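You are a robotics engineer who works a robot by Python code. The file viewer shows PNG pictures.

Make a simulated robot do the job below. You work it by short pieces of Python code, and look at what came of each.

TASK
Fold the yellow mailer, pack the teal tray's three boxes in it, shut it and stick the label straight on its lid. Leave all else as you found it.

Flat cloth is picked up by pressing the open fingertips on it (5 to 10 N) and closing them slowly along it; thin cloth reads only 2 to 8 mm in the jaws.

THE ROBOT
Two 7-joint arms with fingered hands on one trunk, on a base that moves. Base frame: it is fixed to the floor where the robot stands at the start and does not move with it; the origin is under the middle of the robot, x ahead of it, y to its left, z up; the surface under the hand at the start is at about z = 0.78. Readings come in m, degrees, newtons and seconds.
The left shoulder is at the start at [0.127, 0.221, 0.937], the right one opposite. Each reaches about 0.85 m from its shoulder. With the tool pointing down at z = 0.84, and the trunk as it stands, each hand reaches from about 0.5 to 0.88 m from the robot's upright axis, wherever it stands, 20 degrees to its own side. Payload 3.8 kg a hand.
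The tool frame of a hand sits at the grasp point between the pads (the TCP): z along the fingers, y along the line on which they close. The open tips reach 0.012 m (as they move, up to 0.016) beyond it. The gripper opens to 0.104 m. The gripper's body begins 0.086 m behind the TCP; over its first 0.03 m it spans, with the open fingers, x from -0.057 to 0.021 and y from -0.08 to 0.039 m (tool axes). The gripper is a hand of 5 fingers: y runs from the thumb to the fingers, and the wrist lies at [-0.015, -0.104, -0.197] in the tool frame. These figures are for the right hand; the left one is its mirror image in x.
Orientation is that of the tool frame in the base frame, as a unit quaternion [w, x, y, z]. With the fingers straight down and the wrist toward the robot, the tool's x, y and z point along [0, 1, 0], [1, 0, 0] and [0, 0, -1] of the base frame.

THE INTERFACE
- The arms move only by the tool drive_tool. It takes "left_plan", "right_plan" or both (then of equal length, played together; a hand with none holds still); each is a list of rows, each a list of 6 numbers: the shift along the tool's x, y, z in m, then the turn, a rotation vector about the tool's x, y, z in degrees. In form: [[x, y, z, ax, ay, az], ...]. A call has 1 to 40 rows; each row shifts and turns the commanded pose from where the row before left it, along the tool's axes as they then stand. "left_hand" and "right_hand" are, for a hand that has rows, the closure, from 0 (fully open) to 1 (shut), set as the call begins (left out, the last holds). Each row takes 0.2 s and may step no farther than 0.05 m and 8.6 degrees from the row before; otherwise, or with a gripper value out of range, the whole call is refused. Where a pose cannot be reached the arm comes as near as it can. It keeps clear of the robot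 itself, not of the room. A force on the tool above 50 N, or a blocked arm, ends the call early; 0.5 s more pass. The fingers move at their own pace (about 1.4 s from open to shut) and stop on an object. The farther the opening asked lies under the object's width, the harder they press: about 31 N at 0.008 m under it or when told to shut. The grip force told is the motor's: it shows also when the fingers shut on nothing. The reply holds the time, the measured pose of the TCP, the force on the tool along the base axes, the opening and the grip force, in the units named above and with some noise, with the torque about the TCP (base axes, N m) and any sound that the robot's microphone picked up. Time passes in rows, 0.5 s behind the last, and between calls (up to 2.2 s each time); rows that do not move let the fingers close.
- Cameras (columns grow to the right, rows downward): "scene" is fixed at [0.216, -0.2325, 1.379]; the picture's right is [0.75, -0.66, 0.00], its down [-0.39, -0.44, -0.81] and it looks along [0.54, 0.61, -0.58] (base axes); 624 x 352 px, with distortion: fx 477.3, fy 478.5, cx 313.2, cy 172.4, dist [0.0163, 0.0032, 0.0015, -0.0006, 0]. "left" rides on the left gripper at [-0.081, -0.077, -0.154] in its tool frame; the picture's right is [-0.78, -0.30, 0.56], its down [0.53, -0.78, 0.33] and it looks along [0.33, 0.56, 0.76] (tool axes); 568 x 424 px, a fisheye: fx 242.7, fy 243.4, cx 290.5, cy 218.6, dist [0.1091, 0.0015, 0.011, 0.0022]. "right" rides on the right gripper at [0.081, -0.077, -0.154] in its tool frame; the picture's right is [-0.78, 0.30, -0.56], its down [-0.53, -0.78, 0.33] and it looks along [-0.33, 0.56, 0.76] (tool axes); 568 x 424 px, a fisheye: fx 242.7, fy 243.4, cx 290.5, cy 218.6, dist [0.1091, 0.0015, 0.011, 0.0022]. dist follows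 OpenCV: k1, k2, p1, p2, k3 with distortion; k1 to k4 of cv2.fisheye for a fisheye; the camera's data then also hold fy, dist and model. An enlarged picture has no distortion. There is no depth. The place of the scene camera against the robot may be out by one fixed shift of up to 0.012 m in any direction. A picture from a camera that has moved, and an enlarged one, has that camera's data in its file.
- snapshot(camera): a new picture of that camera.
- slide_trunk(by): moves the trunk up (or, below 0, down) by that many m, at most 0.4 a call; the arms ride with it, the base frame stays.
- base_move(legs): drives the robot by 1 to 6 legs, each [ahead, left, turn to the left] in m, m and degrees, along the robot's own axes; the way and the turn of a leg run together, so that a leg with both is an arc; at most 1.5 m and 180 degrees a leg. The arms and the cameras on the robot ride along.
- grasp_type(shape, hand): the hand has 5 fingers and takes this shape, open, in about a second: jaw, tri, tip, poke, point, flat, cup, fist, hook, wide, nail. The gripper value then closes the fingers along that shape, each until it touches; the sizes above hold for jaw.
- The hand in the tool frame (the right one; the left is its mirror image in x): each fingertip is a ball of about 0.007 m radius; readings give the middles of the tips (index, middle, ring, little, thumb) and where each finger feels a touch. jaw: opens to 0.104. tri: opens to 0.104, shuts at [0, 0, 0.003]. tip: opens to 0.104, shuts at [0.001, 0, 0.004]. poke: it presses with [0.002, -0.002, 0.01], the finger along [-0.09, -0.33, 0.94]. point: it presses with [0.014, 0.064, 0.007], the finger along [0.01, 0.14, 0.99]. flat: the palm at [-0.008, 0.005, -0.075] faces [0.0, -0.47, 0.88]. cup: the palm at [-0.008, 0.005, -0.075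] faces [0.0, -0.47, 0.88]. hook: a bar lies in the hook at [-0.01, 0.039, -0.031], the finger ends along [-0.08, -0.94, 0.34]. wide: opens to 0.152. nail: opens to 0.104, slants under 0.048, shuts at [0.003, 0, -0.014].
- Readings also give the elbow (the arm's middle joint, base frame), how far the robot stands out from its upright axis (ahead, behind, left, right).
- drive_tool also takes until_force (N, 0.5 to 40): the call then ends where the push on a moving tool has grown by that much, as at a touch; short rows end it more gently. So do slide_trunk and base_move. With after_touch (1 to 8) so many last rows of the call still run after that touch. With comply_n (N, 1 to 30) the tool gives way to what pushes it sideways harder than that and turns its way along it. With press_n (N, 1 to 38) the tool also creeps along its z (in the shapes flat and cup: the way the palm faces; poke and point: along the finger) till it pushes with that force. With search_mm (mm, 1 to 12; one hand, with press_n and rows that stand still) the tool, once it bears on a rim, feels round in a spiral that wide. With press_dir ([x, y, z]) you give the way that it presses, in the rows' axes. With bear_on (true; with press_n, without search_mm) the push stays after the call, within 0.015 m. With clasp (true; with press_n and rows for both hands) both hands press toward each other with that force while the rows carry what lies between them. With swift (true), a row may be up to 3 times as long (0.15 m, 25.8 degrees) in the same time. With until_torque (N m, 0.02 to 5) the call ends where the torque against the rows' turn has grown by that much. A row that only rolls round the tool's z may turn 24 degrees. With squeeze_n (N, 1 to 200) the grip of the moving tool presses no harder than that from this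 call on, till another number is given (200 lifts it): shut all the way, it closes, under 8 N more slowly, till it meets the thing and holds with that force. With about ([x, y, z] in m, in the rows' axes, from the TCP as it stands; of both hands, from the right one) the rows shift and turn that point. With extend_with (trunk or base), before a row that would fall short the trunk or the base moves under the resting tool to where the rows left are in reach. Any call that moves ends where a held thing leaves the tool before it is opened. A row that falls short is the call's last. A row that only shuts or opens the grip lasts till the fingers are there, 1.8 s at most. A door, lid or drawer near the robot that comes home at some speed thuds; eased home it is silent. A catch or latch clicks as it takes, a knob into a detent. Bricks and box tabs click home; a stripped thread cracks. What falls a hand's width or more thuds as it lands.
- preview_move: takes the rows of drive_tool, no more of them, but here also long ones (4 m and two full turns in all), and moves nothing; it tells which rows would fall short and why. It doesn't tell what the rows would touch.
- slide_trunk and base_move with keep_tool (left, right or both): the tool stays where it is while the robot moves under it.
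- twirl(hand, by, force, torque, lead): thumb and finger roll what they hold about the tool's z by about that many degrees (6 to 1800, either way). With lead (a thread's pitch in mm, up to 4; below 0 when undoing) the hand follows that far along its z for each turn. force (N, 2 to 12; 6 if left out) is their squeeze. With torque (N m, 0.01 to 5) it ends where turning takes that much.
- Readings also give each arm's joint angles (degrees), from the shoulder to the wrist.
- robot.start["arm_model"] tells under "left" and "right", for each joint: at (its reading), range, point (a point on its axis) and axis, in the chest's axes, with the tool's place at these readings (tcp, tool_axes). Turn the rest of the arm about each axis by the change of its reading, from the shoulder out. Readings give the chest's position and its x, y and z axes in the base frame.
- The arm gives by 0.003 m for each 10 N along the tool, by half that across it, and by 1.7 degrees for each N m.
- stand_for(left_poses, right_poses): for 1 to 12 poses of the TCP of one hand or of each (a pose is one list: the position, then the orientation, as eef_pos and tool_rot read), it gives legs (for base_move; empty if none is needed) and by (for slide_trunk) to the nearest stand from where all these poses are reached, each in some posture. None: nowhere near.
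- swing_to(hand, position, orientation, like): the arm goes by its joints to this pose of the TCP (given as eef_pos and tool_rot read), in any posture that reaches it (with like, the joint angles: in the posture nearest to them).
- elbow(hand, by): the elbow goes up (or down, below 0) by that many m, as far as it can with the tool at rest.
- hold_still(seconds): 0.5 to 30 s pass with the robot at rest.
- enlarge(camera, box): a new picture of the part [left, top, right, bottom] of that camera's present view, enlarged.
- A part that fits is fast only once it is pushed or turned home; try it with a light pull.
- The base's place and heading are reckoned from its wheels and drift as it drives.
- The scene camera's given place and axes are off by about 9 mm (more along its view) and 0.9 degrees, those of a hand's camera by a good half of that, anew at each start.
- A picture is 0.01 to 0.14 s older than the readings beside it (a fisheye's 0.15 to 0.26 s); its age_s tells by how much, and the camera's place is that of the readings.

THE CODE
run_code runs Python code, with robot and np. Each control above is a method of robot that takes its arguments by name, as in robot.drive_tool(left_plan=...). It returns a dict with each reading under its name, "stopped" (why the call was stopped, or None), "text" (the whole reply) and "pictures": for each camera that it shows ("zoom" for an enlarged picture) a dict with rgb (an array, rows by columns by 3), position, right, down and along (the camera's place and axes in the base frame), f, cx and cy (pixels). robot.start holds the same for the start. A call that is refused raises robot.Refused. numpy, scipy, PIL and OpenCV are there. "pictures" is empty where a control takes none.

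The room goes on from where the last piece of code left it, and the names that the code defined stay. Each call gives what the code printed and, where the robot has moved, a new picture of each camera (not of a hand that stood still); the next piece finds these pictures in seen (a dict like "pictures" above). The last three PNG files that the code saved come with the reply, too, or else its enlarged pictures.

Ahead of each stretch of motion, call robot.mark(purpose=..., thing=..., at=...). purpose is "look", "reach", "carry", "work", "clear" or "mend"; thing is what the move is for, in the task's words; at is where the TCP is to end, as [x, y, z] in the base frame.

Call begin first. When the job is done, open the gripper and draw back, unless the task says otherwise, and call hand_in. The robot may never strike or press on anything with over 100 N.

Request:
begin()

```text
The code runs in /workdir/runs/start0.
time: 0.0
left_eef_pos: [0.3443, 0.4874, 0.9534]
left_tool_rot: [0.001, 0.707, 0.707, 0.0]
left_ft_force: [-0.1, 0.0, -0.7]
left_wrist_torque: [0.02, -0.01, -0.03]
left_gripper_width: 0.1039
left_grasp_force: 0.1
left_shape: jaw
left_fingertips: [[-0.0059, 0.0585, 0.0021], [0.0111, 0.0593, 0.004], [0.0283, 0.0597, -0.0004], [0.0429, 0.0563, -0.0193], [0.0002, -0.0589, 0.0021]]
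left_joint angles: [-3.0, 66.8, 89.8, 118.2, 92.3, -115.2, 5.6]
left_elbow: [0.086, 0.4997, 0.859]
right_eef_pos: [0.5419, 0.0261, 0.9362]
right_tool_rot: [-0.001, 0.707, 0.707, 0.0]
right_ft_force: [0.2, -0.2, 0.0]
right_wrist_torque: [0.0, -0.02, 0.01]
right_gripper_width: 0.1036
right_grasp_force: 0.0
right_shape: jaw
right_fingertips: [[0.0061, 0.0584, 0.0026], [-0.0112, 0.0592, 0.0043], [-0.0284, 0.0591, -0.0008], [-0.0436, 0.0573, -0.0184], [0.0003, -0.0582, 0.002]]
right_joint angles: [121.8, 17.3, -63.9, 102.4, -115.8, 110.2, -106.1]
right_elbow: [0.4096, -0.2822, 0.988]
trunk travel left (down, up): [-0.05, 0.406]
robot x, y, heading: [0.0016, 0.0003, -0.2]
stands out: [0.619, 0.316, 0.553, 0.348]
chest position: [0.0904, -0.0, 0.9515]
chest axes: [[0.9097, -0.0001, -0.4153], [0.0, 1.0, -0.0001], [0.4153, 0.0001, 0.9097]]
at 0 s; pictures: scene, right, left
```

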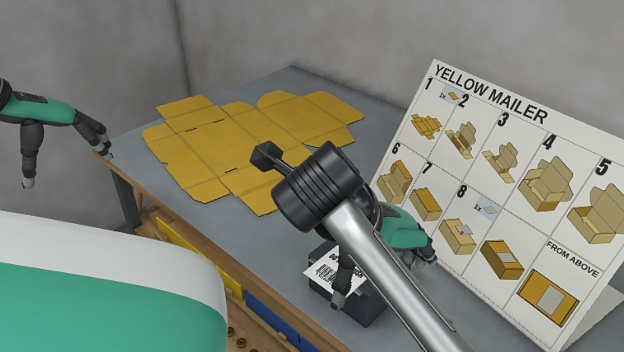

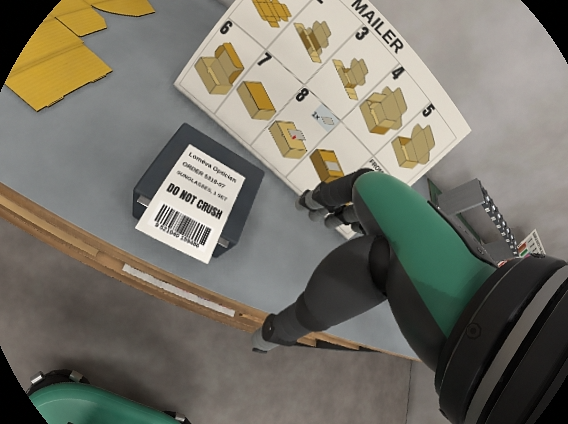

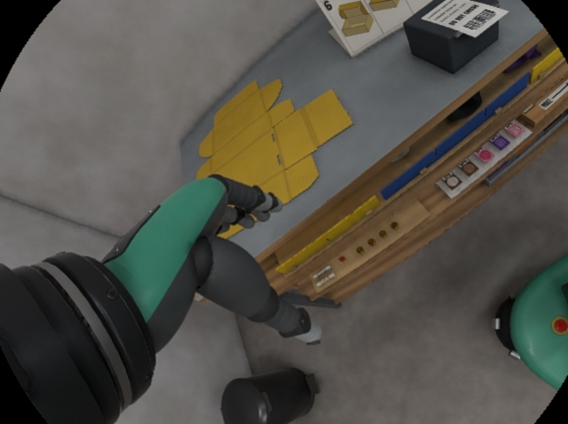

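```python
import json, os
from PIL import Image
print(robot.start.keys())
for k,v in robot.start['pictures'].items():
    print(k,{a:(b if a!='rgb' else b.shape) for a,b in v.items()})
print(json.dumps(robot.start['arm_model']))
def save(p,name):
    Image.fromarray(p['rgb']).save(name)
r=robot.enlarge(camera='scene',box=[370,50,624,352]); save(r['pictures']['zoom'],'z1.png'); print(r['text'])
r=robot.enlarge(camera='scene',box=[130,70,380,230]); save(r['pictures']['zoom'],'z2.png'); zb=r['pictures']['zoom']
r=robot.enlarge(camera='right',box=[170,0,480,240]); save(r['pictures']['zoom'],'z3.png')
print({a:(b if a!='rgb' else b.shape) for a,b in zb.items()})
```

```text
dict_keys(['stopped', 'text', 'time', 'left_eef_pos', 'left_tool_rot', 'left_ft_force', 'left_wrist_torque', 'left_gripper_width', 'left_grasp_force', 'left_shape', 'left_fingertips', 'left_joint angles', 'left_elbow', 'right_eef_pos', 'right_tool_rot', 'right_ft_force', 'right_wrist_torque', 'right_gripper_width', 'right_grasp_force', 'right_shape', 'right_fingertips', 'right_joint angles', 'right_elbow', 'trunk travel left (down, up)', 'robot x, y, heading', 'stands out', 'chest position', 'chest axes', 'pictures', 'arm_model'])
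scene {'position': array([ 0.216 , -0.2325,  1.379 ]), 'right': array([ 0.7505, -0.6608,  0.    ]), 'down': array([-0.3851, -0.4374, -0.8126]), 'along': array([ 0.537 ,  0.6099, -0.5828]), 'f': 477.3, 'cx': 313.2, 'cy': 172.4, 'fy': 478.5, 'dist': array([ 0.0163,  0.0032,  0.0015, -0.0006,  0.    ]), 'model': 'radial', 'age_s': 0.044, 'rgb': (352, 624, 3)}
right {'position': array([0.4657, 0.1066, 1.0921]), 'right': array([ 0.2968, -0.7763,  0.5562]), 'down': array([-0.7768, -0.535 , -0.3322]), 'along': array([ 0.5555, -0.3335, -0.7618]), 'f': 242.7, 'cx': 290.5, 'cy': 218.6, 'fy': 243.4, 'dist': array([0.1091, 0.0015, 0.011 , 0.0022]), 'model': 'fisheye', 'age_s': 0.21, 'rgb': (424, 568, 3)}
left {'position': array([0.2682, 0.4051, 1.106 ]), 'right': array([-0.2963, -0.776 , -0.5567]), 'down': array([-0.7772,  0.5348, -0.3318]), 'along': array([ 0.5552,  0.3343, -0.7616]), 'f': 242.7, 'cx': 290.5, 'cy': 218.6, 'fy': 243.4, 'dist': array([0.1091, 0.0015, 0.011 , 0.0022]), 'model': 'fisheye', 'age_s': 0.203, 'rgb': (424, 568, 3)}
{"left": {"at": [-3.0, 66.85, 89.77, 118.2, 92.3, -115.17, 5.58], "range": [[-66.0, 170.0], [-23.0, 147.0], [-147.0, 147.0], [2.0, 144.0], [-164.0, 164.0], [-115.0, 115.0], [-172.0, 172.0]], "point": [[0.0396, 0.152, 0.0002], [0.0396, 0.221, 0.0002], [0.0378, 0.3015, -0.0342], [0.0351, 0.5011, -0.0873], [0.0411, 0.5213, 0.0197], [0.0535, 0.5017, 0.2415], [0.1019, 0.5017, 0.2153]], "axis": [[0.0001, -1.0, -0.0001], [0.9986, 0.0001, -0.052], [0.0205, -0.9195, 0.3926], [0.9984, -0.0015, -0.0558], [-0.0554, 0.0881, -0.9946], [-0.0465, -0.9952, -0.0856], [-0.8791, 0.0001, 0.4766]], "slides": [false, false, false, false, false, false, false], "tcp": [0.2304, 0.4867, 0.1054], "tool_axes": [[0.0001, 1.0, 0.0], [0.9097, -0.0001, 0.4153], [0.4153, 0.0, -0.9097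]]}, "right": {"at": [121.8, 17.25, -63.92, 102.44, -115.81, 110.23, -106.09], "range": [[-66.0, 170.0], [-23.0, 147.0], [-147.0, 147.0], [2.0, 144.0], [-164.0, 164.0], [-115.0, 115.0], [-172.0, 172.0]], "point": [[0.0396, -0.1522, 0.0001], [0.0396, -0.2212, 0.0001], [0.1107, -0.2472, 0.0442], [0.2764, -0.2825, 0.1623], [0.2809, -0.191, 0.2215], [0.2408, 0.0101, 0.3092], [0.2891, 0.0101, 0.283]], "axis": [[0.0001, -1.0, -0.0001], [0.5272, 0.0001, -0.8497], [0.8115, -0.2966, 0.5035], [-0.5843, -0.4199, 0.6945], [-0.1801, 0.9015, 0.3935], [-0.458, 0.2772, -0.8446], [0.8791, 0.0001, -0.4766]], "slides": [false, false, false, false, false, false, false], "tcp": [0.4177, 0.0251, 0.1732], "tool_axes": [[0.0, 1.0, 0.0002], [0.9097, -0.0001, 0.4152], [0.4152, 0.0002, -0.9097]]}}
1.17 times; it has an f, cx and cy of its own
{'position': array([ 0.216 , -0.2325,  1.379 ]), 'right': array([ 0.7505, -0.6608,  0.    ]), 'down': array([-0.3851, -0.4374, -0.8126]), 'along': array([ 0.537 ,  0.6099, -0.5828]), 'f': 1047.5, 'cx': 439.1, 'cy': 224.1, 'age_s': 0.044, 'rgb': (350, 624, 3)}
at 0 s; pictures: z1.png, z2.png, z3.png
```

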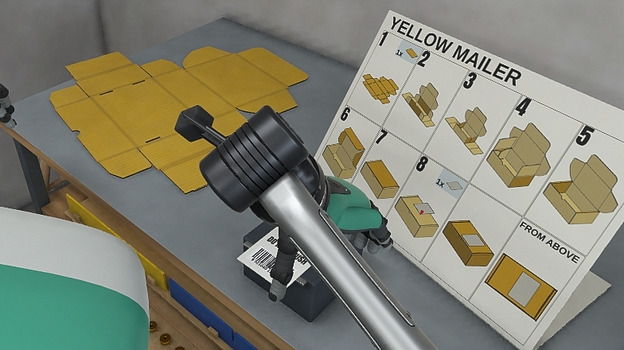

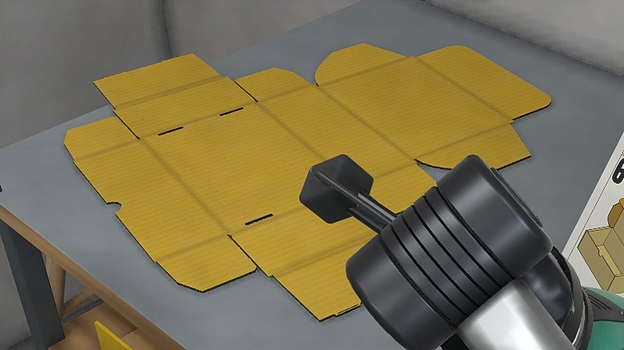

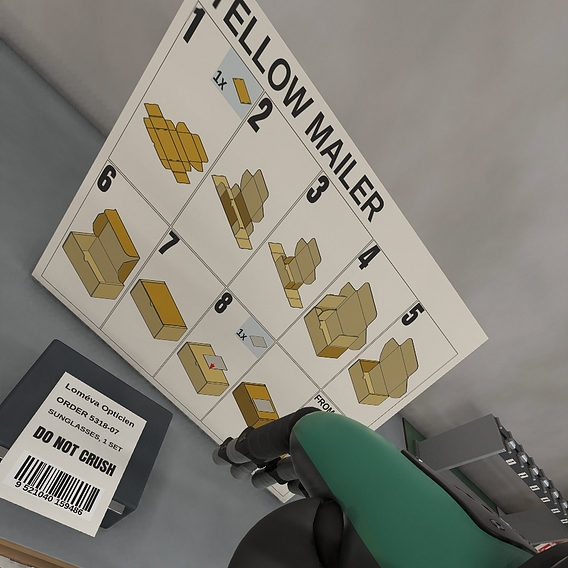

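```python
def zoom(cam,box,name=None):
    r=robot.enlarge(camera=cam,box=box); p=r['pictures']['zoom']
    if name: save(p,name)
    return p
a=zoom('scene',[405,75,525,195],'z1.png')
a=zoom('scene',[505,130,624,250],'z2.png')
a=zoom('scene',[370,140,490,260],'z3.png')
```

```text
at 0 s; pictures: z1.png, z2.png, z3.png
```

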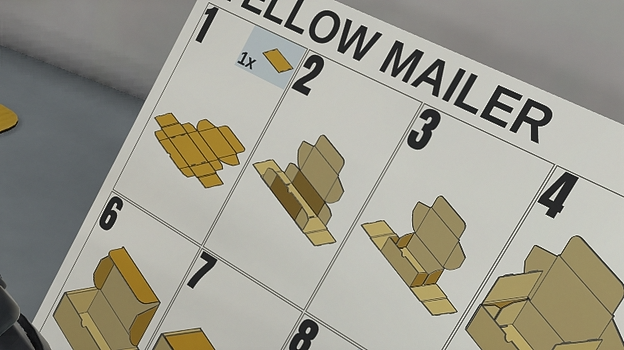

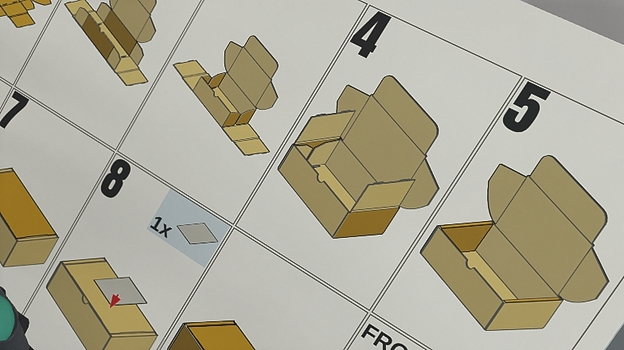

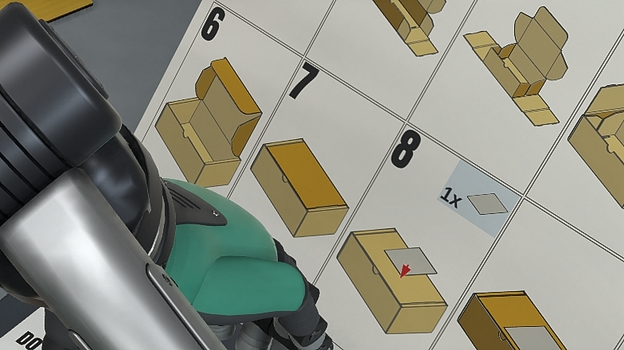

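```python
a=zoom('scene',[470,220,610,345],'z1.png')
a=zoom('scene',[435,185,525,275],'z2.png')
a=zoom('right',[280,10,400,130],'z3.png')
```

```text
at 0 s; pictures: z1.png, z2.png, z3.png
```

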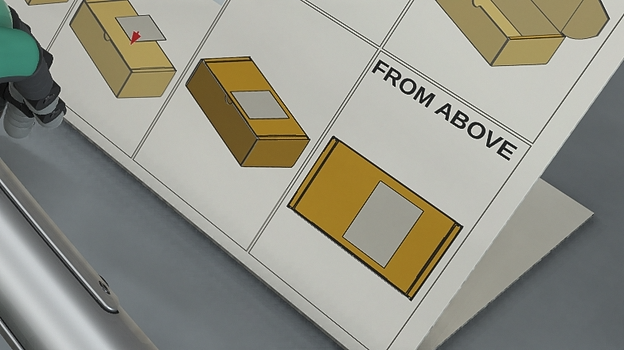

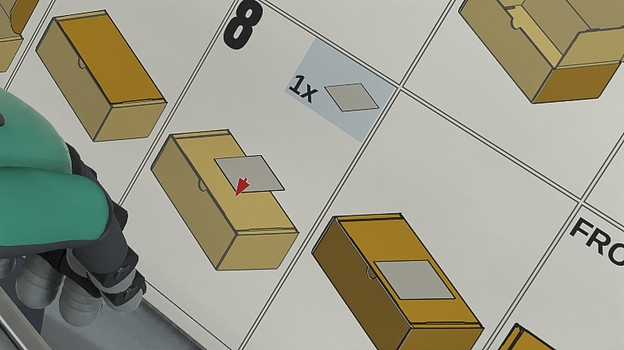

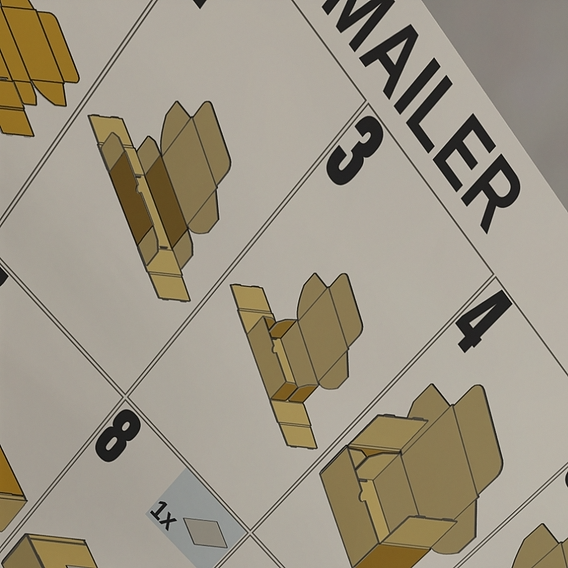

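```python
a=zoom('right',[400,130,568,300],'z1.png')
a=zoom('left',[360,0,568,230],'z2.png')
a=zoom('left',[170,50,380,260],'z3.png')
```

```text
at 0 s; pictures: z1.png, z2.png, z3.png
```

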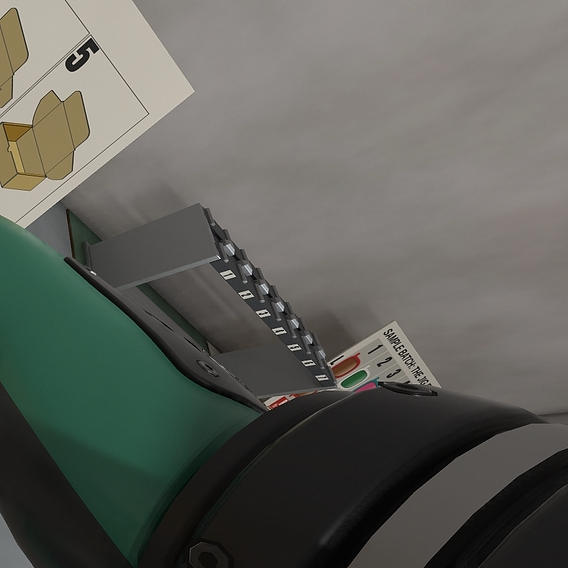

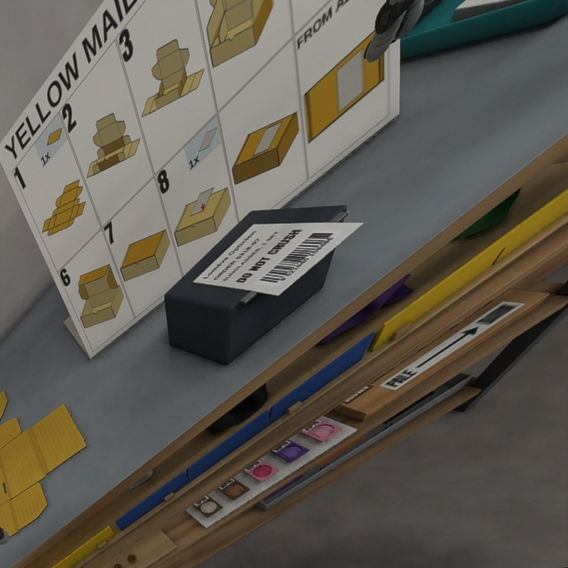

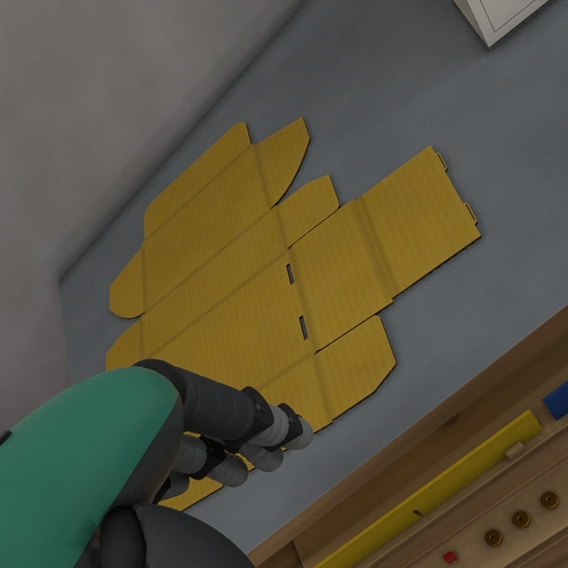

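```python
a=zoom('left',[440,0,568,60],'z1.png'); print({k:v for k,v in a.items() if k!='rgb'})
a=zoom('right',[330,200,568,424],'z2.png')
a=zoom('right',[115,110,275,270],'z3.png')
```

```text
{'position': array([0.2682, 0.4051, 1.106 ]), 'right': array([-0.2963, -0.776 , -0.5567]), 'down': array([-0.7772,  0.5348, -0.3318]), 'along': array([ 0.5552,  0.3343, -0.7616]), 'f': 407.8, 'cx': -306.6, 'cy': 874.2, 'age_s': 0.203}
at 0 s; pictures: z1.png, z2.png, z3.png
```

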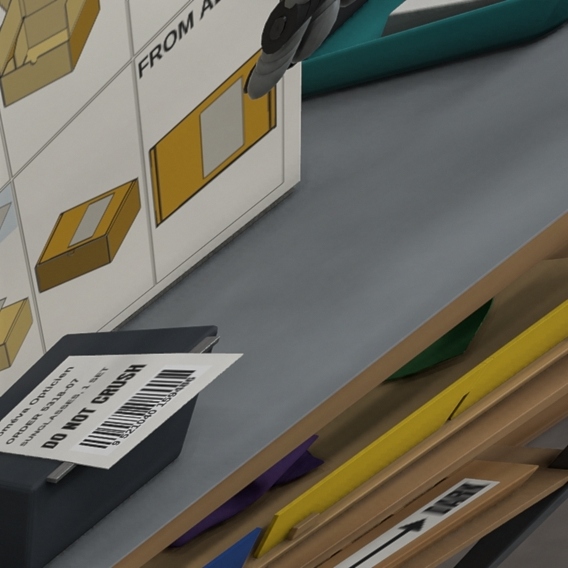

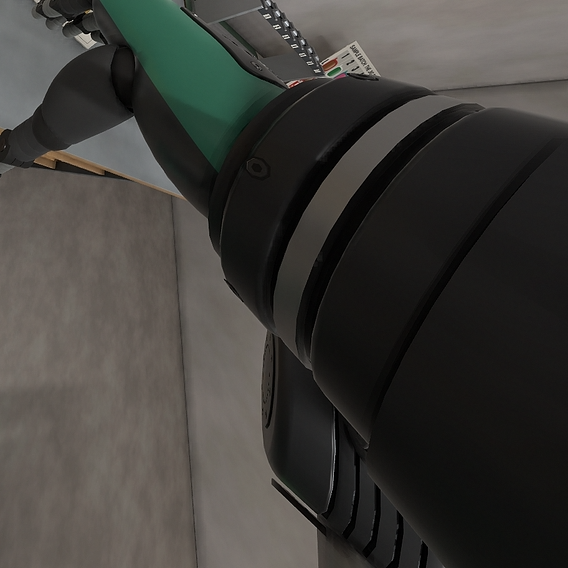

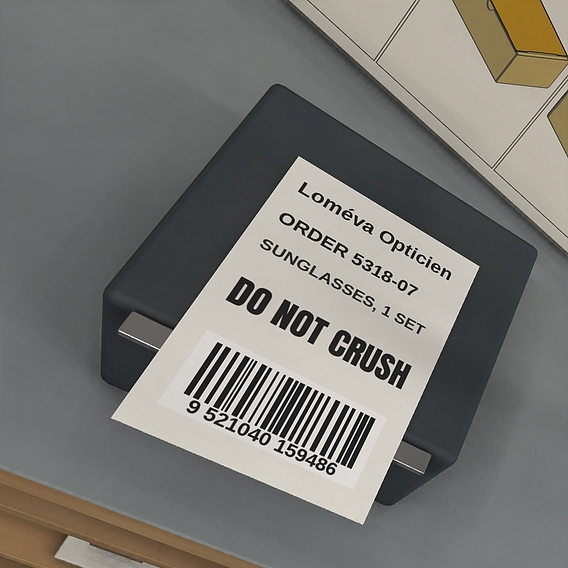

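```python
import cv2
from scipy.spatial.transform import Rotation as Rot
np.set_printoptions(precision=4,suppress=True,linewidth=160)
def camR(p):
    R=np.array([p['right'],p['down'],p['along']],float)
    u,s,vt=np.linalg.svd(R); return u@vt
def proj(p,P):
    P=np.asarray(P,float); sh=P.shape[:-1]
    c=(P.reshape(-1,3)-np.array(p['position']))@camR(p).T
    fy=p.get('fy',p['f'])
    if p.get('model')=='fisheye':
        r=np.hypot(c[:,0],c[:,1]); th=np.arctan2(r,c[:,2]); k=p['dist']
        td=th*(1+k[0]*th**2+k[1]*th**4+k[2]*th**6+k[3]*th**8)
        x=c[:,0]/np.maximum(r,1e-9)*td; y=c[:,1]/np.maximum(r,1e-9)*td
    else:
        z=np.where(c[:,2]>1e-4,c[:,2],1e-4)
        x=c[:,0]/z; y=c[:,1]/z
        if 'dist' in p:
            k1,k2,p1,p2,k3=p['dist']; r2=x*x+y*y; g=1+k1*r2+k2*r2**2+k3*r2**3
            x,y=x*g+2*p1*x*y+p2*(r2+2*x*x), y*g+p1*(r2+2*y*y)+2*p2*x*y
    return np.stack([x*p['f']+p['cx'],y*fy+p['cy']],-1).reshape(sh+(2,))
def ray(p,uv):
    fy=p.get('fy',p['f']); K=np.array([[p['f'],0,p['cx']],[0,fy,p['cy']],[0,0,1.]])
    pt=np.array([[uv]],float)
    if p.get('model')=='fisheye':
        n=cv2.fisheye.undistortPoints(pt,K,np.array(p['dist'],float))[0,0]
    elif 'dist' in p: n=cv2.undistortPoints(pt,K,np.array(p['dist'],float))[0,0]
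    else: n=np.array([(uv[0]-p['cx'])/p['f'],(uv[1]-p['cy'])/fy])
    d=np.array([n[0],n[1],1.])@camR(p); return np.array(p['position'],float),d/np.linalg.norm(d)
def onz(p,uv,z):
    o,d=ray(p,uv); return o+d*(z-o[2])/d[2]
def tri(*obs):
    A=np.zeros((3,3)); b=np.zeros(3); rs=[ray(p,uv) for p,uv in obs]
    for o,d in rs:
        M=np.eye(3)-np.outer(d,d); A+=M; b+=M@o
    X=np.linalg.solve(A,b); return X,[float(np.round(np.linalg.norm(np.cross(X-o,d)),4)) for o,d in rs]
def ortho(p,xr,yr,z,res=0.001,grid=0.05,name=None):
    xs=np.arange(xr[1],xr[0],-res); ys=np.arange(yr[1],yr[0],-res)
    X,Y=np.meshgrid(xs,ys,indexing='ij'); P=np.stack([X,Y,np.full_like(X,z)],-1)
    uv=proj(p,P).astype(np.float32)
    im=cv2.remap(p['rgb'],uv[...,0],uv[...,1],cv2.INTER_CUBIC)
    if grid:
        ov=im.copy()
        for x in np.arange(np.ceil(xr[0]/grid)*grid,xr[1],grid):
            r=int(round((xr[1]-x)/res)); cv2.line(ov,(0,r),(im.shape[1],r),(0,255,255),1); cv2.putText(im,'%.2f'%x,(0,r-2),0,0.35,(255,0,0),1); cv2.putText(ov,'%.2f'%x,(0,r-2),0,0.35,(255,0,0),1)
        for y in np.arange(np.ceil(yr[0]/grid)*grid,yr[1],grid):
            c=int(round((yr[1]-y)/res)); cv2.line(ov,(c,0),(c,im.shape[0]),(0,255,255),1); cv2.putText(im,'%.2f'%y,(c+1,10),0,0.35,(255,0,0),1); cv2.putText(ov,'%.2f'%y,(c+1,10),0,0.35,(255,0,0),1)
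        im=cv2.addWeighted(im,0.75,ov,0.25,0)
    if name: Image.fromarray(im).save(name)
    return im
S0=robot.start['pictures']
zs=zoom('scene',[130,70,380,230]); zl=zoom('left',[170,50,380,260])
ortho(zs,(0.35,1.0),(0.2,0.95),0.78,name='z1.png'); ortho(zl,(0.35,1.0),(0.2,0.95),0.78,name='z2.png')
ortho(S0['right'],(0.35,1.0),(-0.5,0.7),0.78,res=0.0012,name='z3.png')
```

```text
at 0 s; pictures: z1.png, z2.png, z3.png
```

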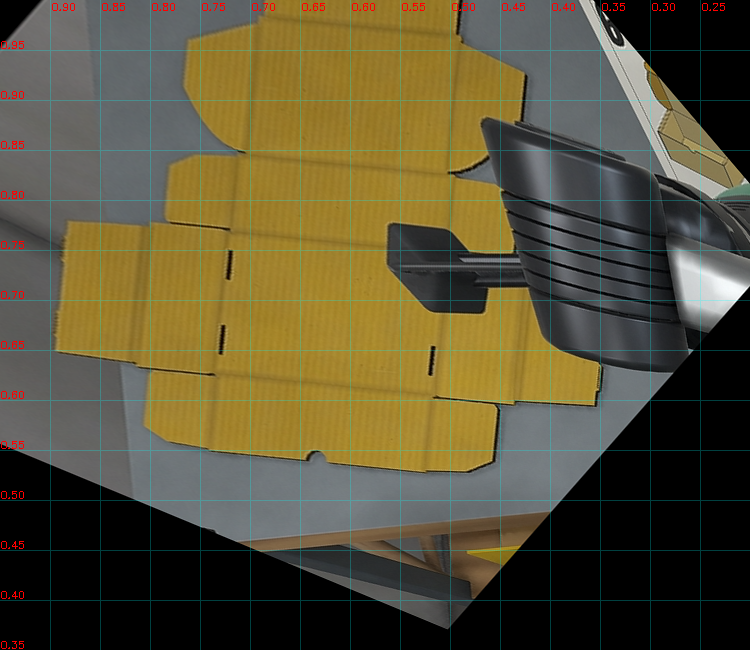

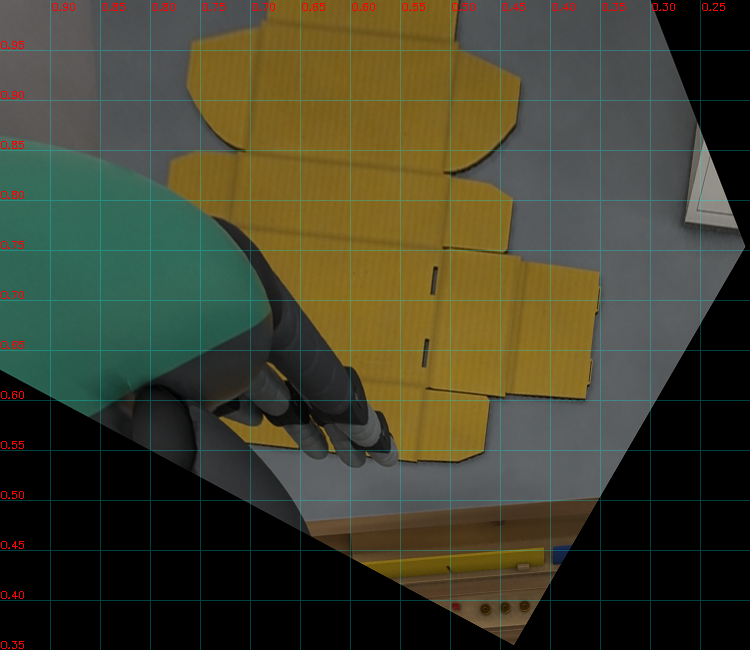

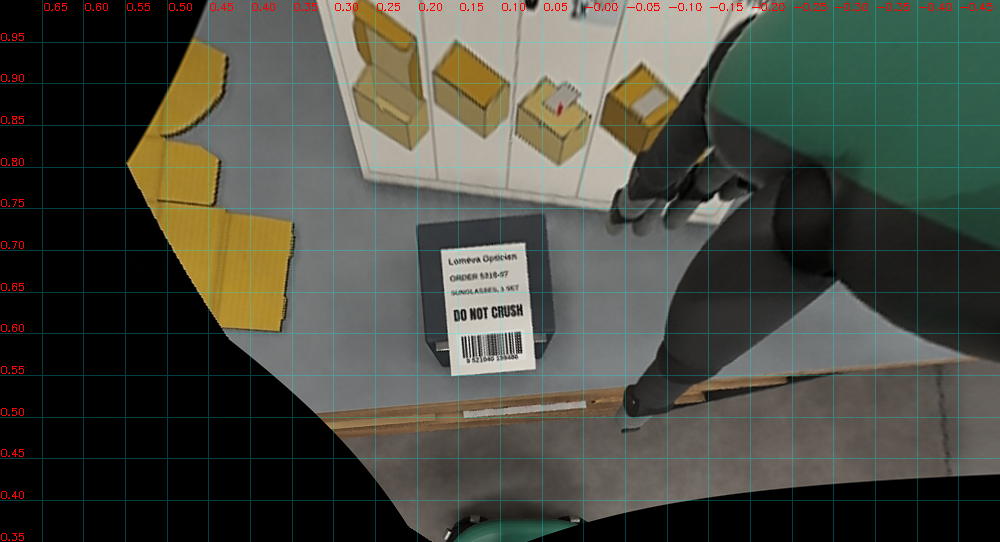

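```python
a1=zoom('scene',[135,110,239,168],'z1.png')
a2=zoom('scene',[175,160,279,218],'z2.png')
a3=zoom('left',[265,85,360,180],'z3.png')
```

```text
at 0 s; pictures: z1.png, z2.png, z3.png
```

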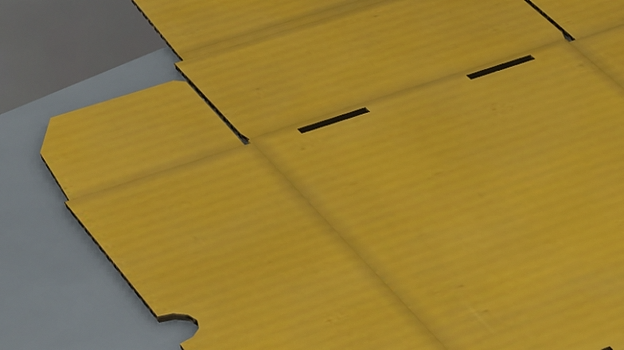

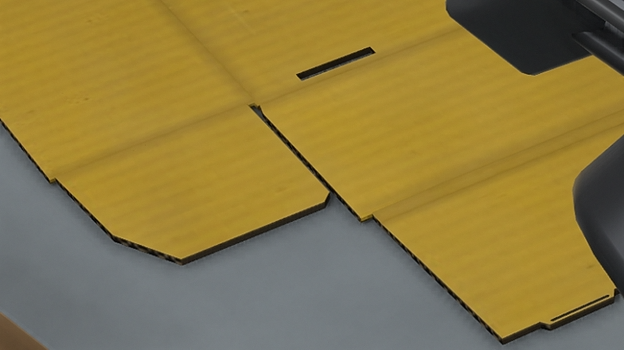

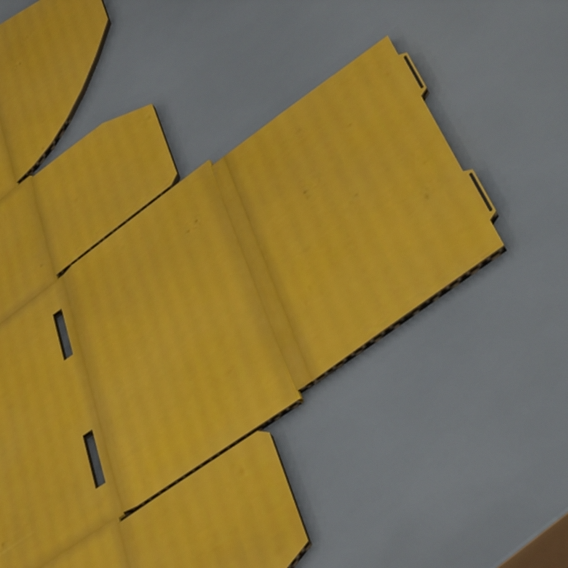

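```python
ortho(S0['left'],(-0.6,1.4),(-0.5,1.9),0.0,res=0.003,grid=0.2,name='z1.png')
ortho(S0['scene'],(0.3,1.35),(-0.3,1.0),0.78,res=0.0015,grid=0.1,name='z2.png')
a=zoom('left',[200,240,400,424],'z3.png')
for uv in [(255,420),(300,385),(240,395),(340,305),(283,297)]:
    print(uv,onz(S0['left'],uv,0.0),onz(S0['left'],uv,0.3))
```

```text
(255, 420) [0.0922 1.5157 0.    ] [0.14   1.2145 0.3   ]
(300, 385) [0.213  1.1596 0.    ] [0.2279 0.9549 0.3   ]
(240, 395) [0.2436 1.5839 0.    ] [0.2503 1.2642 0.3   ]
(340, 305) [ 0.4953  0.8103 -0.    ] [0.4337 0.7004 0.3   ]
(283, 297) [0.6676 1.0988 0.    ] [0.5593 0.9107 0.3   ]
at 0 s; pictures: z1.png, z2.png, z3.png
```

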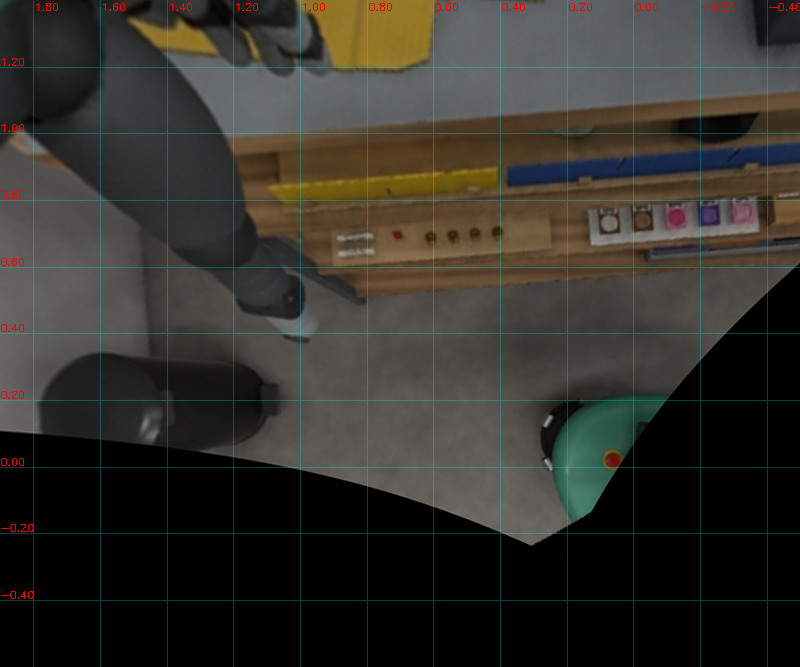

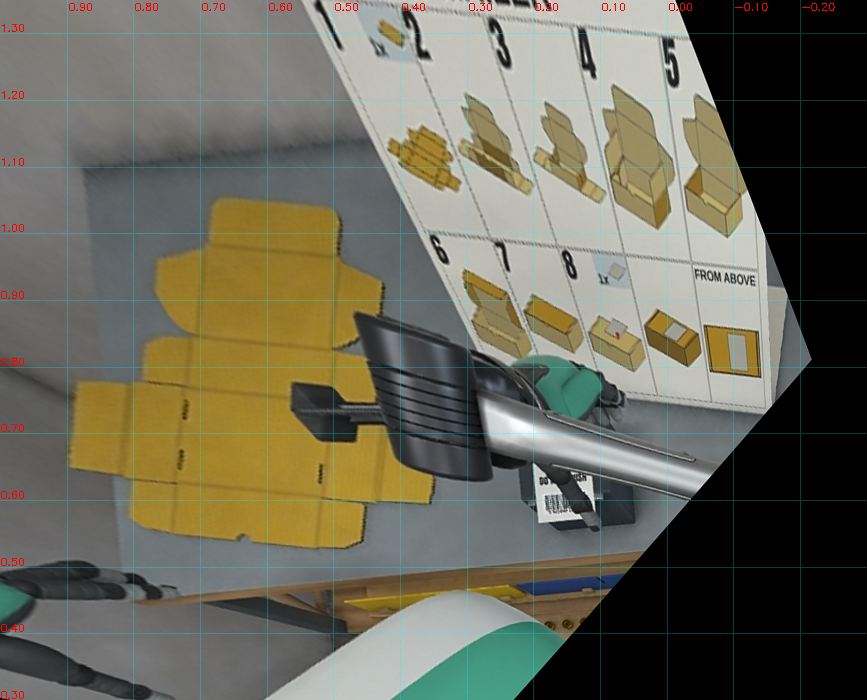

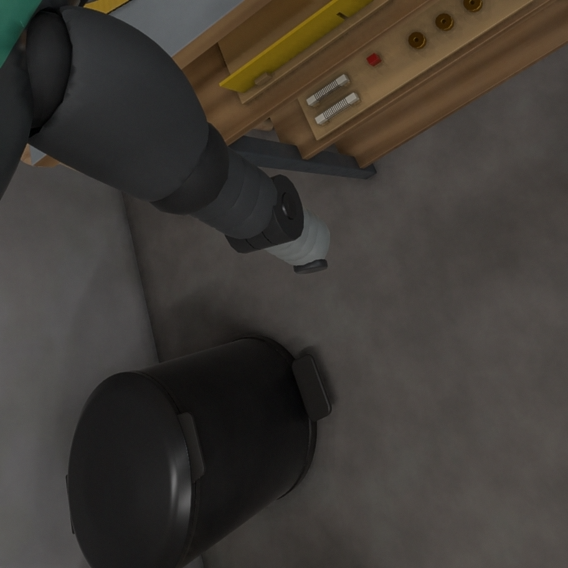

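```python
a=zoom('right',[235,305,295,365],'z1.png')
a=zoom('right',[290,175,350,235],'z2.png')
a=zoom('scene',[5,95,135,200],'z3.png')
```

```text
at 0 s; pictures: z1.png, z2.png, z3.png
```

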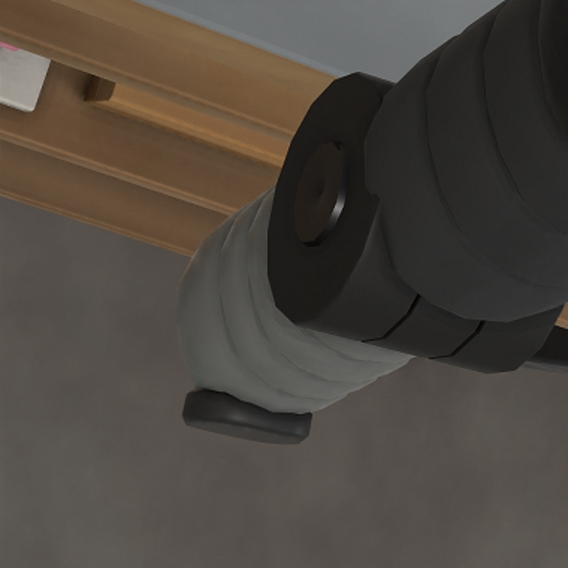

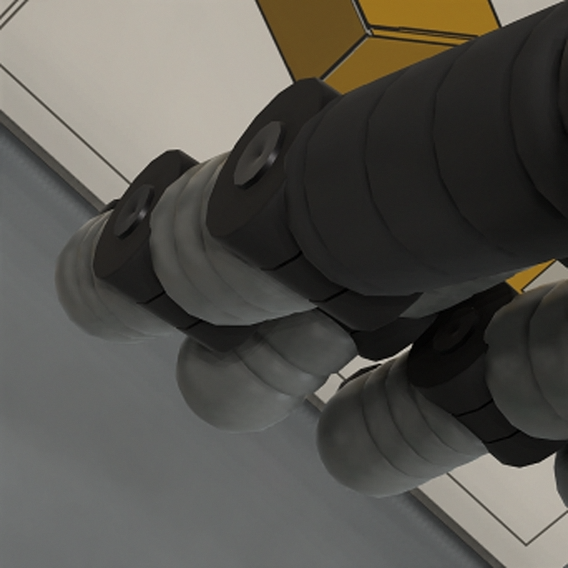

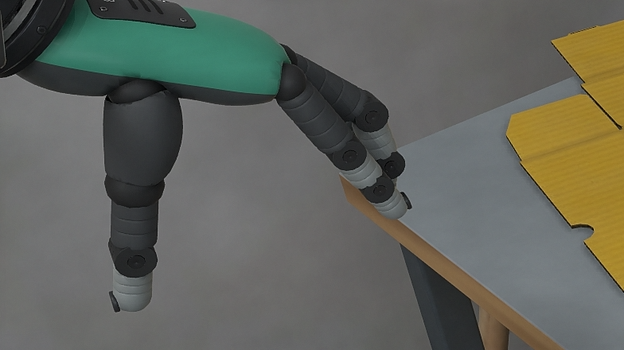

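```python
a=zoom('scene',[8,165,50,195],'z1.png')
b=zoom('scene',[85,135,127,165],'z2.png')
Image.open('z1.png').resize((1248,700),Image.BICUBIC).save('z1.png'); Image.open('z2.png').resize((1248,700),Image.BICUBIC).save('z2.png')
AM=robot.start['arm_model']
def q2R(q): return Rot.from_quat([q[1],q[2],q[3],q[0]]).as_matrix()
def R2q(R):
    q=Rot.from_matrix(R).as_quat(); return [float(q[3]),float(q[0]),float(q[1]),float(q[2])]
def rv(v): 
    v=np.asarray(v,float); th=np.linalg.norm(v)
    if th<1e-12: return np.eye(3)
    k=v/th; K=np.array([[0,-k[2],k[1]],[k[2],0,-k[0]],[-k[1],k[0],0]]); return np.eye(3)+np.sin(th)*K+(1-np.cos(th))*K@K
def fk(h,q,full=False):
    m=AM[h]; R=np.eye(3); t=np.zeros(3); pts=[]; axs=[]
    for i in range(7):
        a=np.array(m['axis'][i]); a=a/np.linalg.norm(a); p=np.array(m['point'][i])
        pts.append(R@p+t); axs.append(R@a)
        Ri=rv(a*np.radians(q[i]-m['at'][i])); t=R@(p-Ri@p)+t; R=R@Ri
    P=R@np.array(m['tcp'])+t; Rt=R@np.array(m['tool_axes']).T
    return (P,Rt,np.array(pts),np.array(axs)) if full else (P,Rt)
st=robot.start
for h in ['left','right']:
    P,R,pts,ax=fk(h,st[h+'_joint angles'],True); C=np.array(st['chest axes']).T; c=np.array(st['chest position'])
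    print(h,C@P+c,st[h+'_eef_pos']); print(pts@C.T+c)
    print(fk(h,[0]*7,True)[2])
L=st['left_fingertips']; Rl=q2R(st['left_tool_rot'])
for t in L: print(proj(a,np.array(st['left_eef_pos'])+Rl@t)*2,proj(b,np.array(st['left_eef_pos'])+Rl@t)*2)
print(a['f'],b['f'])
```

```text
left [0.3435 0.4868 0.9515] [0.3443, 0.4874, 0.9534]
[[0.1265 0.152  0.9352]
 [0.1265 0.221  0.9352]
 [0.1106 0.3015 0.9046]
 [0.0859 0.501  0.8572]
 [0.1358 0.5213 0.9521]
 [0.2391 0.5019 1.1488]
 [0.2722 0.5019 1.1049]]
[[ 0.0396  0.152   0.0002]
 [ 0.0396  0.221   0.0002]
 [ 0.0396  0.221  -0.0874]
 [ 0.0693  0.221  -0.2918]
 [ 0.0398  0.221  -0.3968]
 [ 0.0398  0.2211 -0.6198]
 [ 0.0399  0.2211 -0.6748]]
right [0.5427 0.0248 0.9358] [0.5419, 0.0261, 0.9362]
[[ 0.1265 -0.1522  0.9352]
 [ 0.1265 -0.2212  0.9352]
 [ 0.2094 -0.2473  0.9458]
 [ 0.4092 -0.2828  0.9844]
 [ 0.438  -0.1913  1.0364]
 [ 0.4383  0.0097  1.1329]
 [ 0.4713  0.0097  1.089 ]]
[[ 0.0396 -0.1522  0.0001]
 [ 0.0396 -0.2212  0.0001]
 [ 0.0396 -0.2212 -0.0875]
 [ 0.0692 -0.2212 -0.2919]
 [ 0.0396 -0.2213 -0.3969]
 [ 0.0398 -0.2213 -0.6199]
 [ 0.0398 -0.2213 -0.6749]]
[2515.0344 -346.0769] [735.0344 350.5231]
[2436.3042 -425.2061] [656.3042 271.3939]
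[2330.8257 -575.5697] [550.8257 121.0303]
[2135.4508 -865.0402] [ 355.4508 -168.4402]
[704.6863 270.6401] [-1075.3137   967.2401]
5607.1 5607.1
at 0 s; pictures: z1.png, z2.png
```

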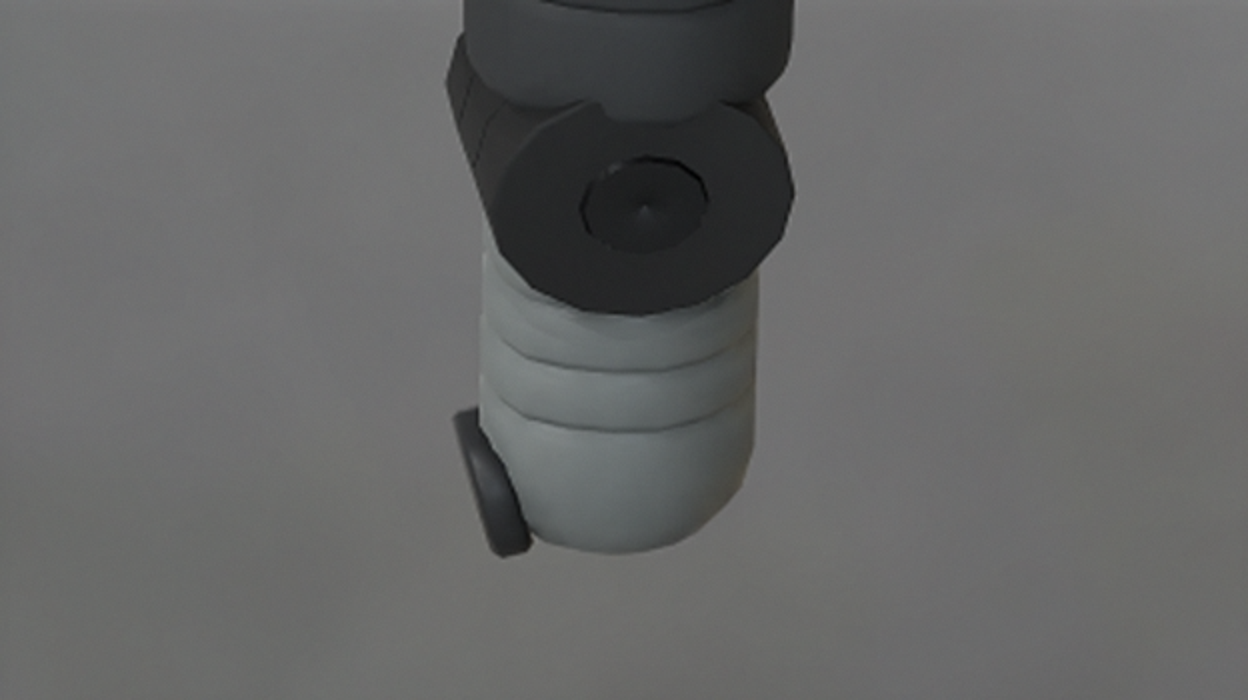

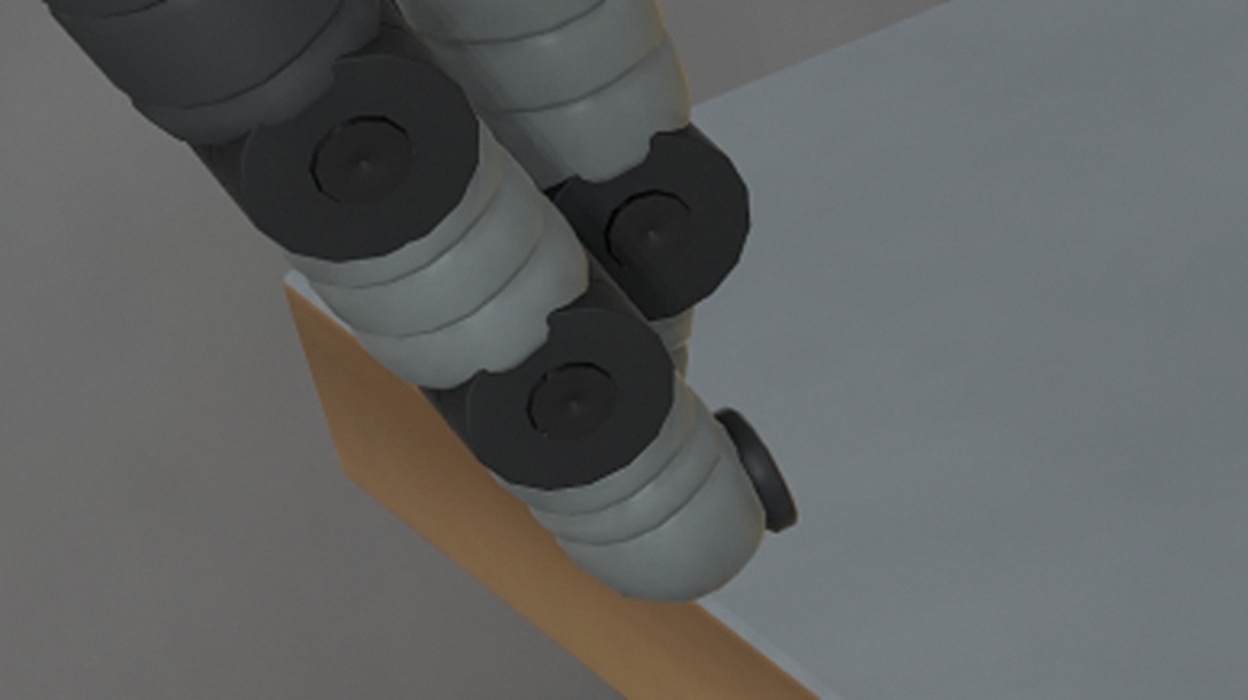

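```python
def planeview(p,O,ea,eb,ar,br,res=0.0004,grid=0.02,name=None):
    A,B=np.meshgrid(np.arange(ar[0],ar[1],res),np.arange(br[0],br[1],res))
    P=np.array(O)+A[...,None]*np.array(ea)+B[...,None]*np.array(eb)
    uv=proj(p,P).astype(np.float32); im=cv2.remap(p['rgb'],uv[...,0],uv[...,1],cv2.INTER_CUBIC); ov=im.copy()
    for x in np.arange(np.ceil(ar[0]/grid)*grid,ar[1],grid):
        c=int(round((x-ar[0])/res)); cv2.line(ov,(c,0),(c,im.shape[0]),(0,255,255),1)
        for q in (im,ov): cv2.putText(q,'%d'%round(x*1000),(c+1,10),0,0.35,(255,0,0),1)
    for y in np.arange(np.ceil(br[0]/grid)*grid,br[1],grid):
        r=int(round((y-br[0])/res)); cv2.line(ov,(0,r),(im.shape[1],r),(0,255,255),1)
        for q in (im,ov): cv2.putText(q,'%d'%round(y*1000),(0,r-2),0,0.35,(255,0,0),1)
    im=cv2.addWeighted(im,0.75,ov,0.25,0)
    if name: Image.fromarray(im).save(name)
    return im
a=zoom('scene',[0,60,200,210]); a=dict(a)
# provisional correction from the two fingertips
Rc=camR(a); Rc=rv(np.radians([-0.77,-0.41,0]))@Rc; a['right'],a['down'],a['along']=Rc
Pl=np.array(st['left_eef_pos'])
planeview(a,Pl+Rl@np.array([-0.004,0,0]),Rl[:,1],Rl[:,2],(-0.14,0.1),(-0.2,0.03),res=0.0003,name='z1.png')
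a=zoom('scene',[230,120,450,330],'z2.png')
P=np.array(st['right_eef_pos']); print(onz(S0['right'],(262,343),0.934))
```

```text
[0.4805 0.0242 0.934 ]
at 0 s; pictures: z1.png, z2.png
```

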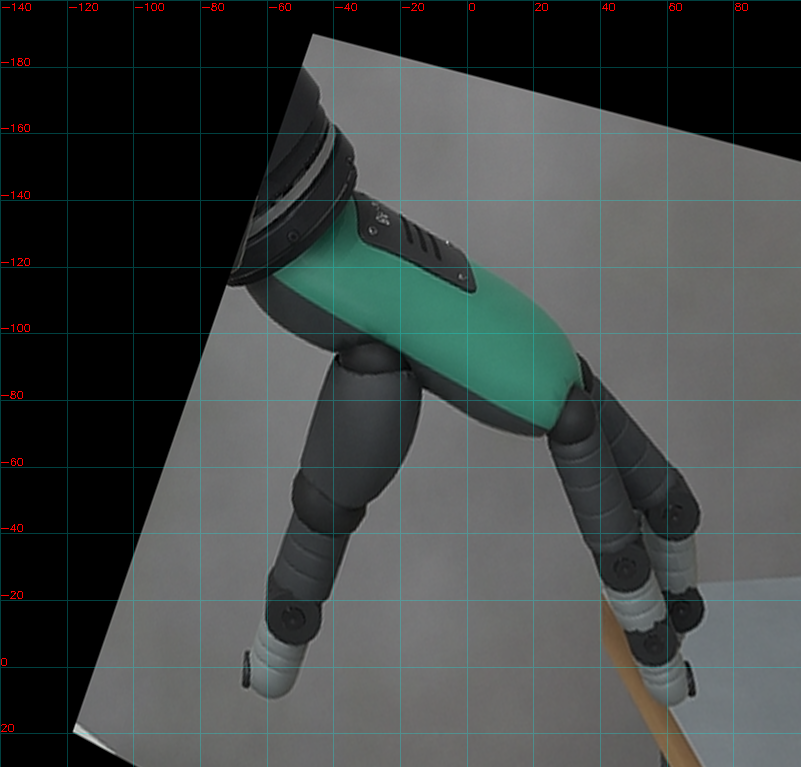

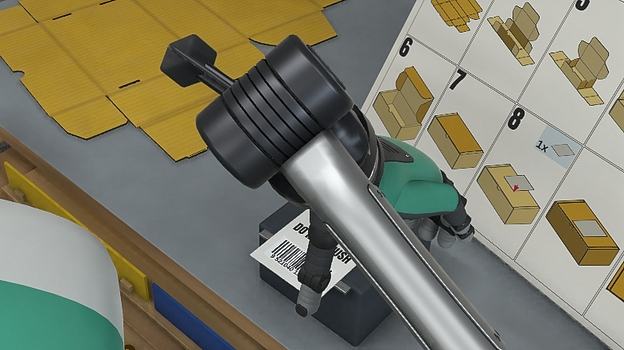

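```python
def logR(R): return Rot.from_matrix(R).as_rotvec()
def ik(h,P,R,q0,iters=60):
    lim=np.array(AM[h]['range']); q=np.clip(np.array(q0,float),lim[:,0],lim[:,1]); mid=lim.mean(1); half=(lim[:,1]-lim[:,0])/2
    for it in range(iters):
        p,r,pts,ax=fk(h,q,True); e=np.r_[P-p,0.2*logR(R@r.T)]
        J=np.vstack([np.cross(ax,p-pts).T,0.2*ax.T])
        Jp=J.T@np.linalg.inv(J@J.T+1e-4*np.eye(6))
        g=-((q-mid)/half)**5*0.15
        dq=Jp@e+(np.eye(7)-Jp@J)@g*(it<iters-8)
        n=np.abs(dq).max(); 
        if n>0.3: dq*=0.3/n
        q=np.clip(q+np.degrees(dq),lim[:,0],lim[:,1])
    p,r=fk(h,q); return q,np.linalg.norm(P-p),np.degrees(np.linalg.norm(logR(R@r.T))),np.min(np.minimum(q-lim[:,0],lim[:,1]-q))
R0=np.array([[0,1,0],[1,0,0],[0,0,-1.]]).T
def Rz(d): return rv([0,0,np.radians(d)])
def Ry(d): return rv([0,np.radians(d),0])
def Rx(d): return rv([np.radians(d),0,0])
def ori(yaw=0,pitch=0,roll=0):
    # yaw: heading of the hand; pitch>0 swings the fingers forward; roll about the heading
    return Rz(yaw)@Rx(roll)@Ry(-pitch)@R0
for shz in [1.05,1.15,1.25,1.33]:
    out=[]
    for (x,y,z,yaw,pit) in [(0.58,0,0.79,0,0),(0.58,0,0.79,45,0),(0.58,-0.15,0.79,90,0),(0.58,-0.26,0.79,90,30),(0.70,-0.17,0.79,90,30),(0.43,0,0.79,0,20),(0.43,0,0.79,30,20),(0.68,-0.1,0.86,0,0),(0.58,-0.1,0.86,-60,0),(0.70,-0.17,0.79,150,0),(0.7,0,1.0,30,30)]:
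        q,e,er,m=ik('right',np.array([x,y,z-shz]),ori(yaw,pit),[40,30,-20,80,-60,60,-40])
        out.append('%d/%d/%d'%(e*1000,er,m))
    print(shz,out)
pose=lambda P,R: [float(v) for v in P]+R2q(R)
r=robot.stand_for(left_poses=[pose([0.68,0.70,0.79],ori(-45)),pose([0.70,0.89,0.79],ori(-95,30)),pose([0.8,0.79,0.79],ori(-95,20))],right_poses=[pose([0.54,0.6,0.79],ori(0,20)),pose([0.665,0.35,0.79],ori(85,20)),pose([0.78,0.44,0.79],ori(85,20))])
print(r['text'])
```

```text
1.05 ['0/0/39', '0/0/51', '0/0/37', '0/0/19', '68/3/17', '0/0/15', '0/0/11', '0/0/43', '0/0/20', '104/10/2', '0/0/51']
1.15 ['0/0/29', '0/0/48', '0/0/43', '21/1/0', '72/8/7', '0/0/25', '0/0/21', '0/0/45', '0/0/24', '118/11/0', '0/0/51']
1.25 ['0/0/22', '0/0/41', '0/0/26', '58/3/17', '126/6/0', '0/0/29', '0/0/37', '0/0/40', '0/0/30', '127/14/23', '0/0/48']
1.33 ['0/0/20', '0/0/30', '31/0/0', '94/4/2', '162/7/17', '0/0/24', '0/0/42', '0/0/30', '0/0/27', '167/12/19', '0/0/43']
legs: None
by: None
at 0 s; pictures: scene
```

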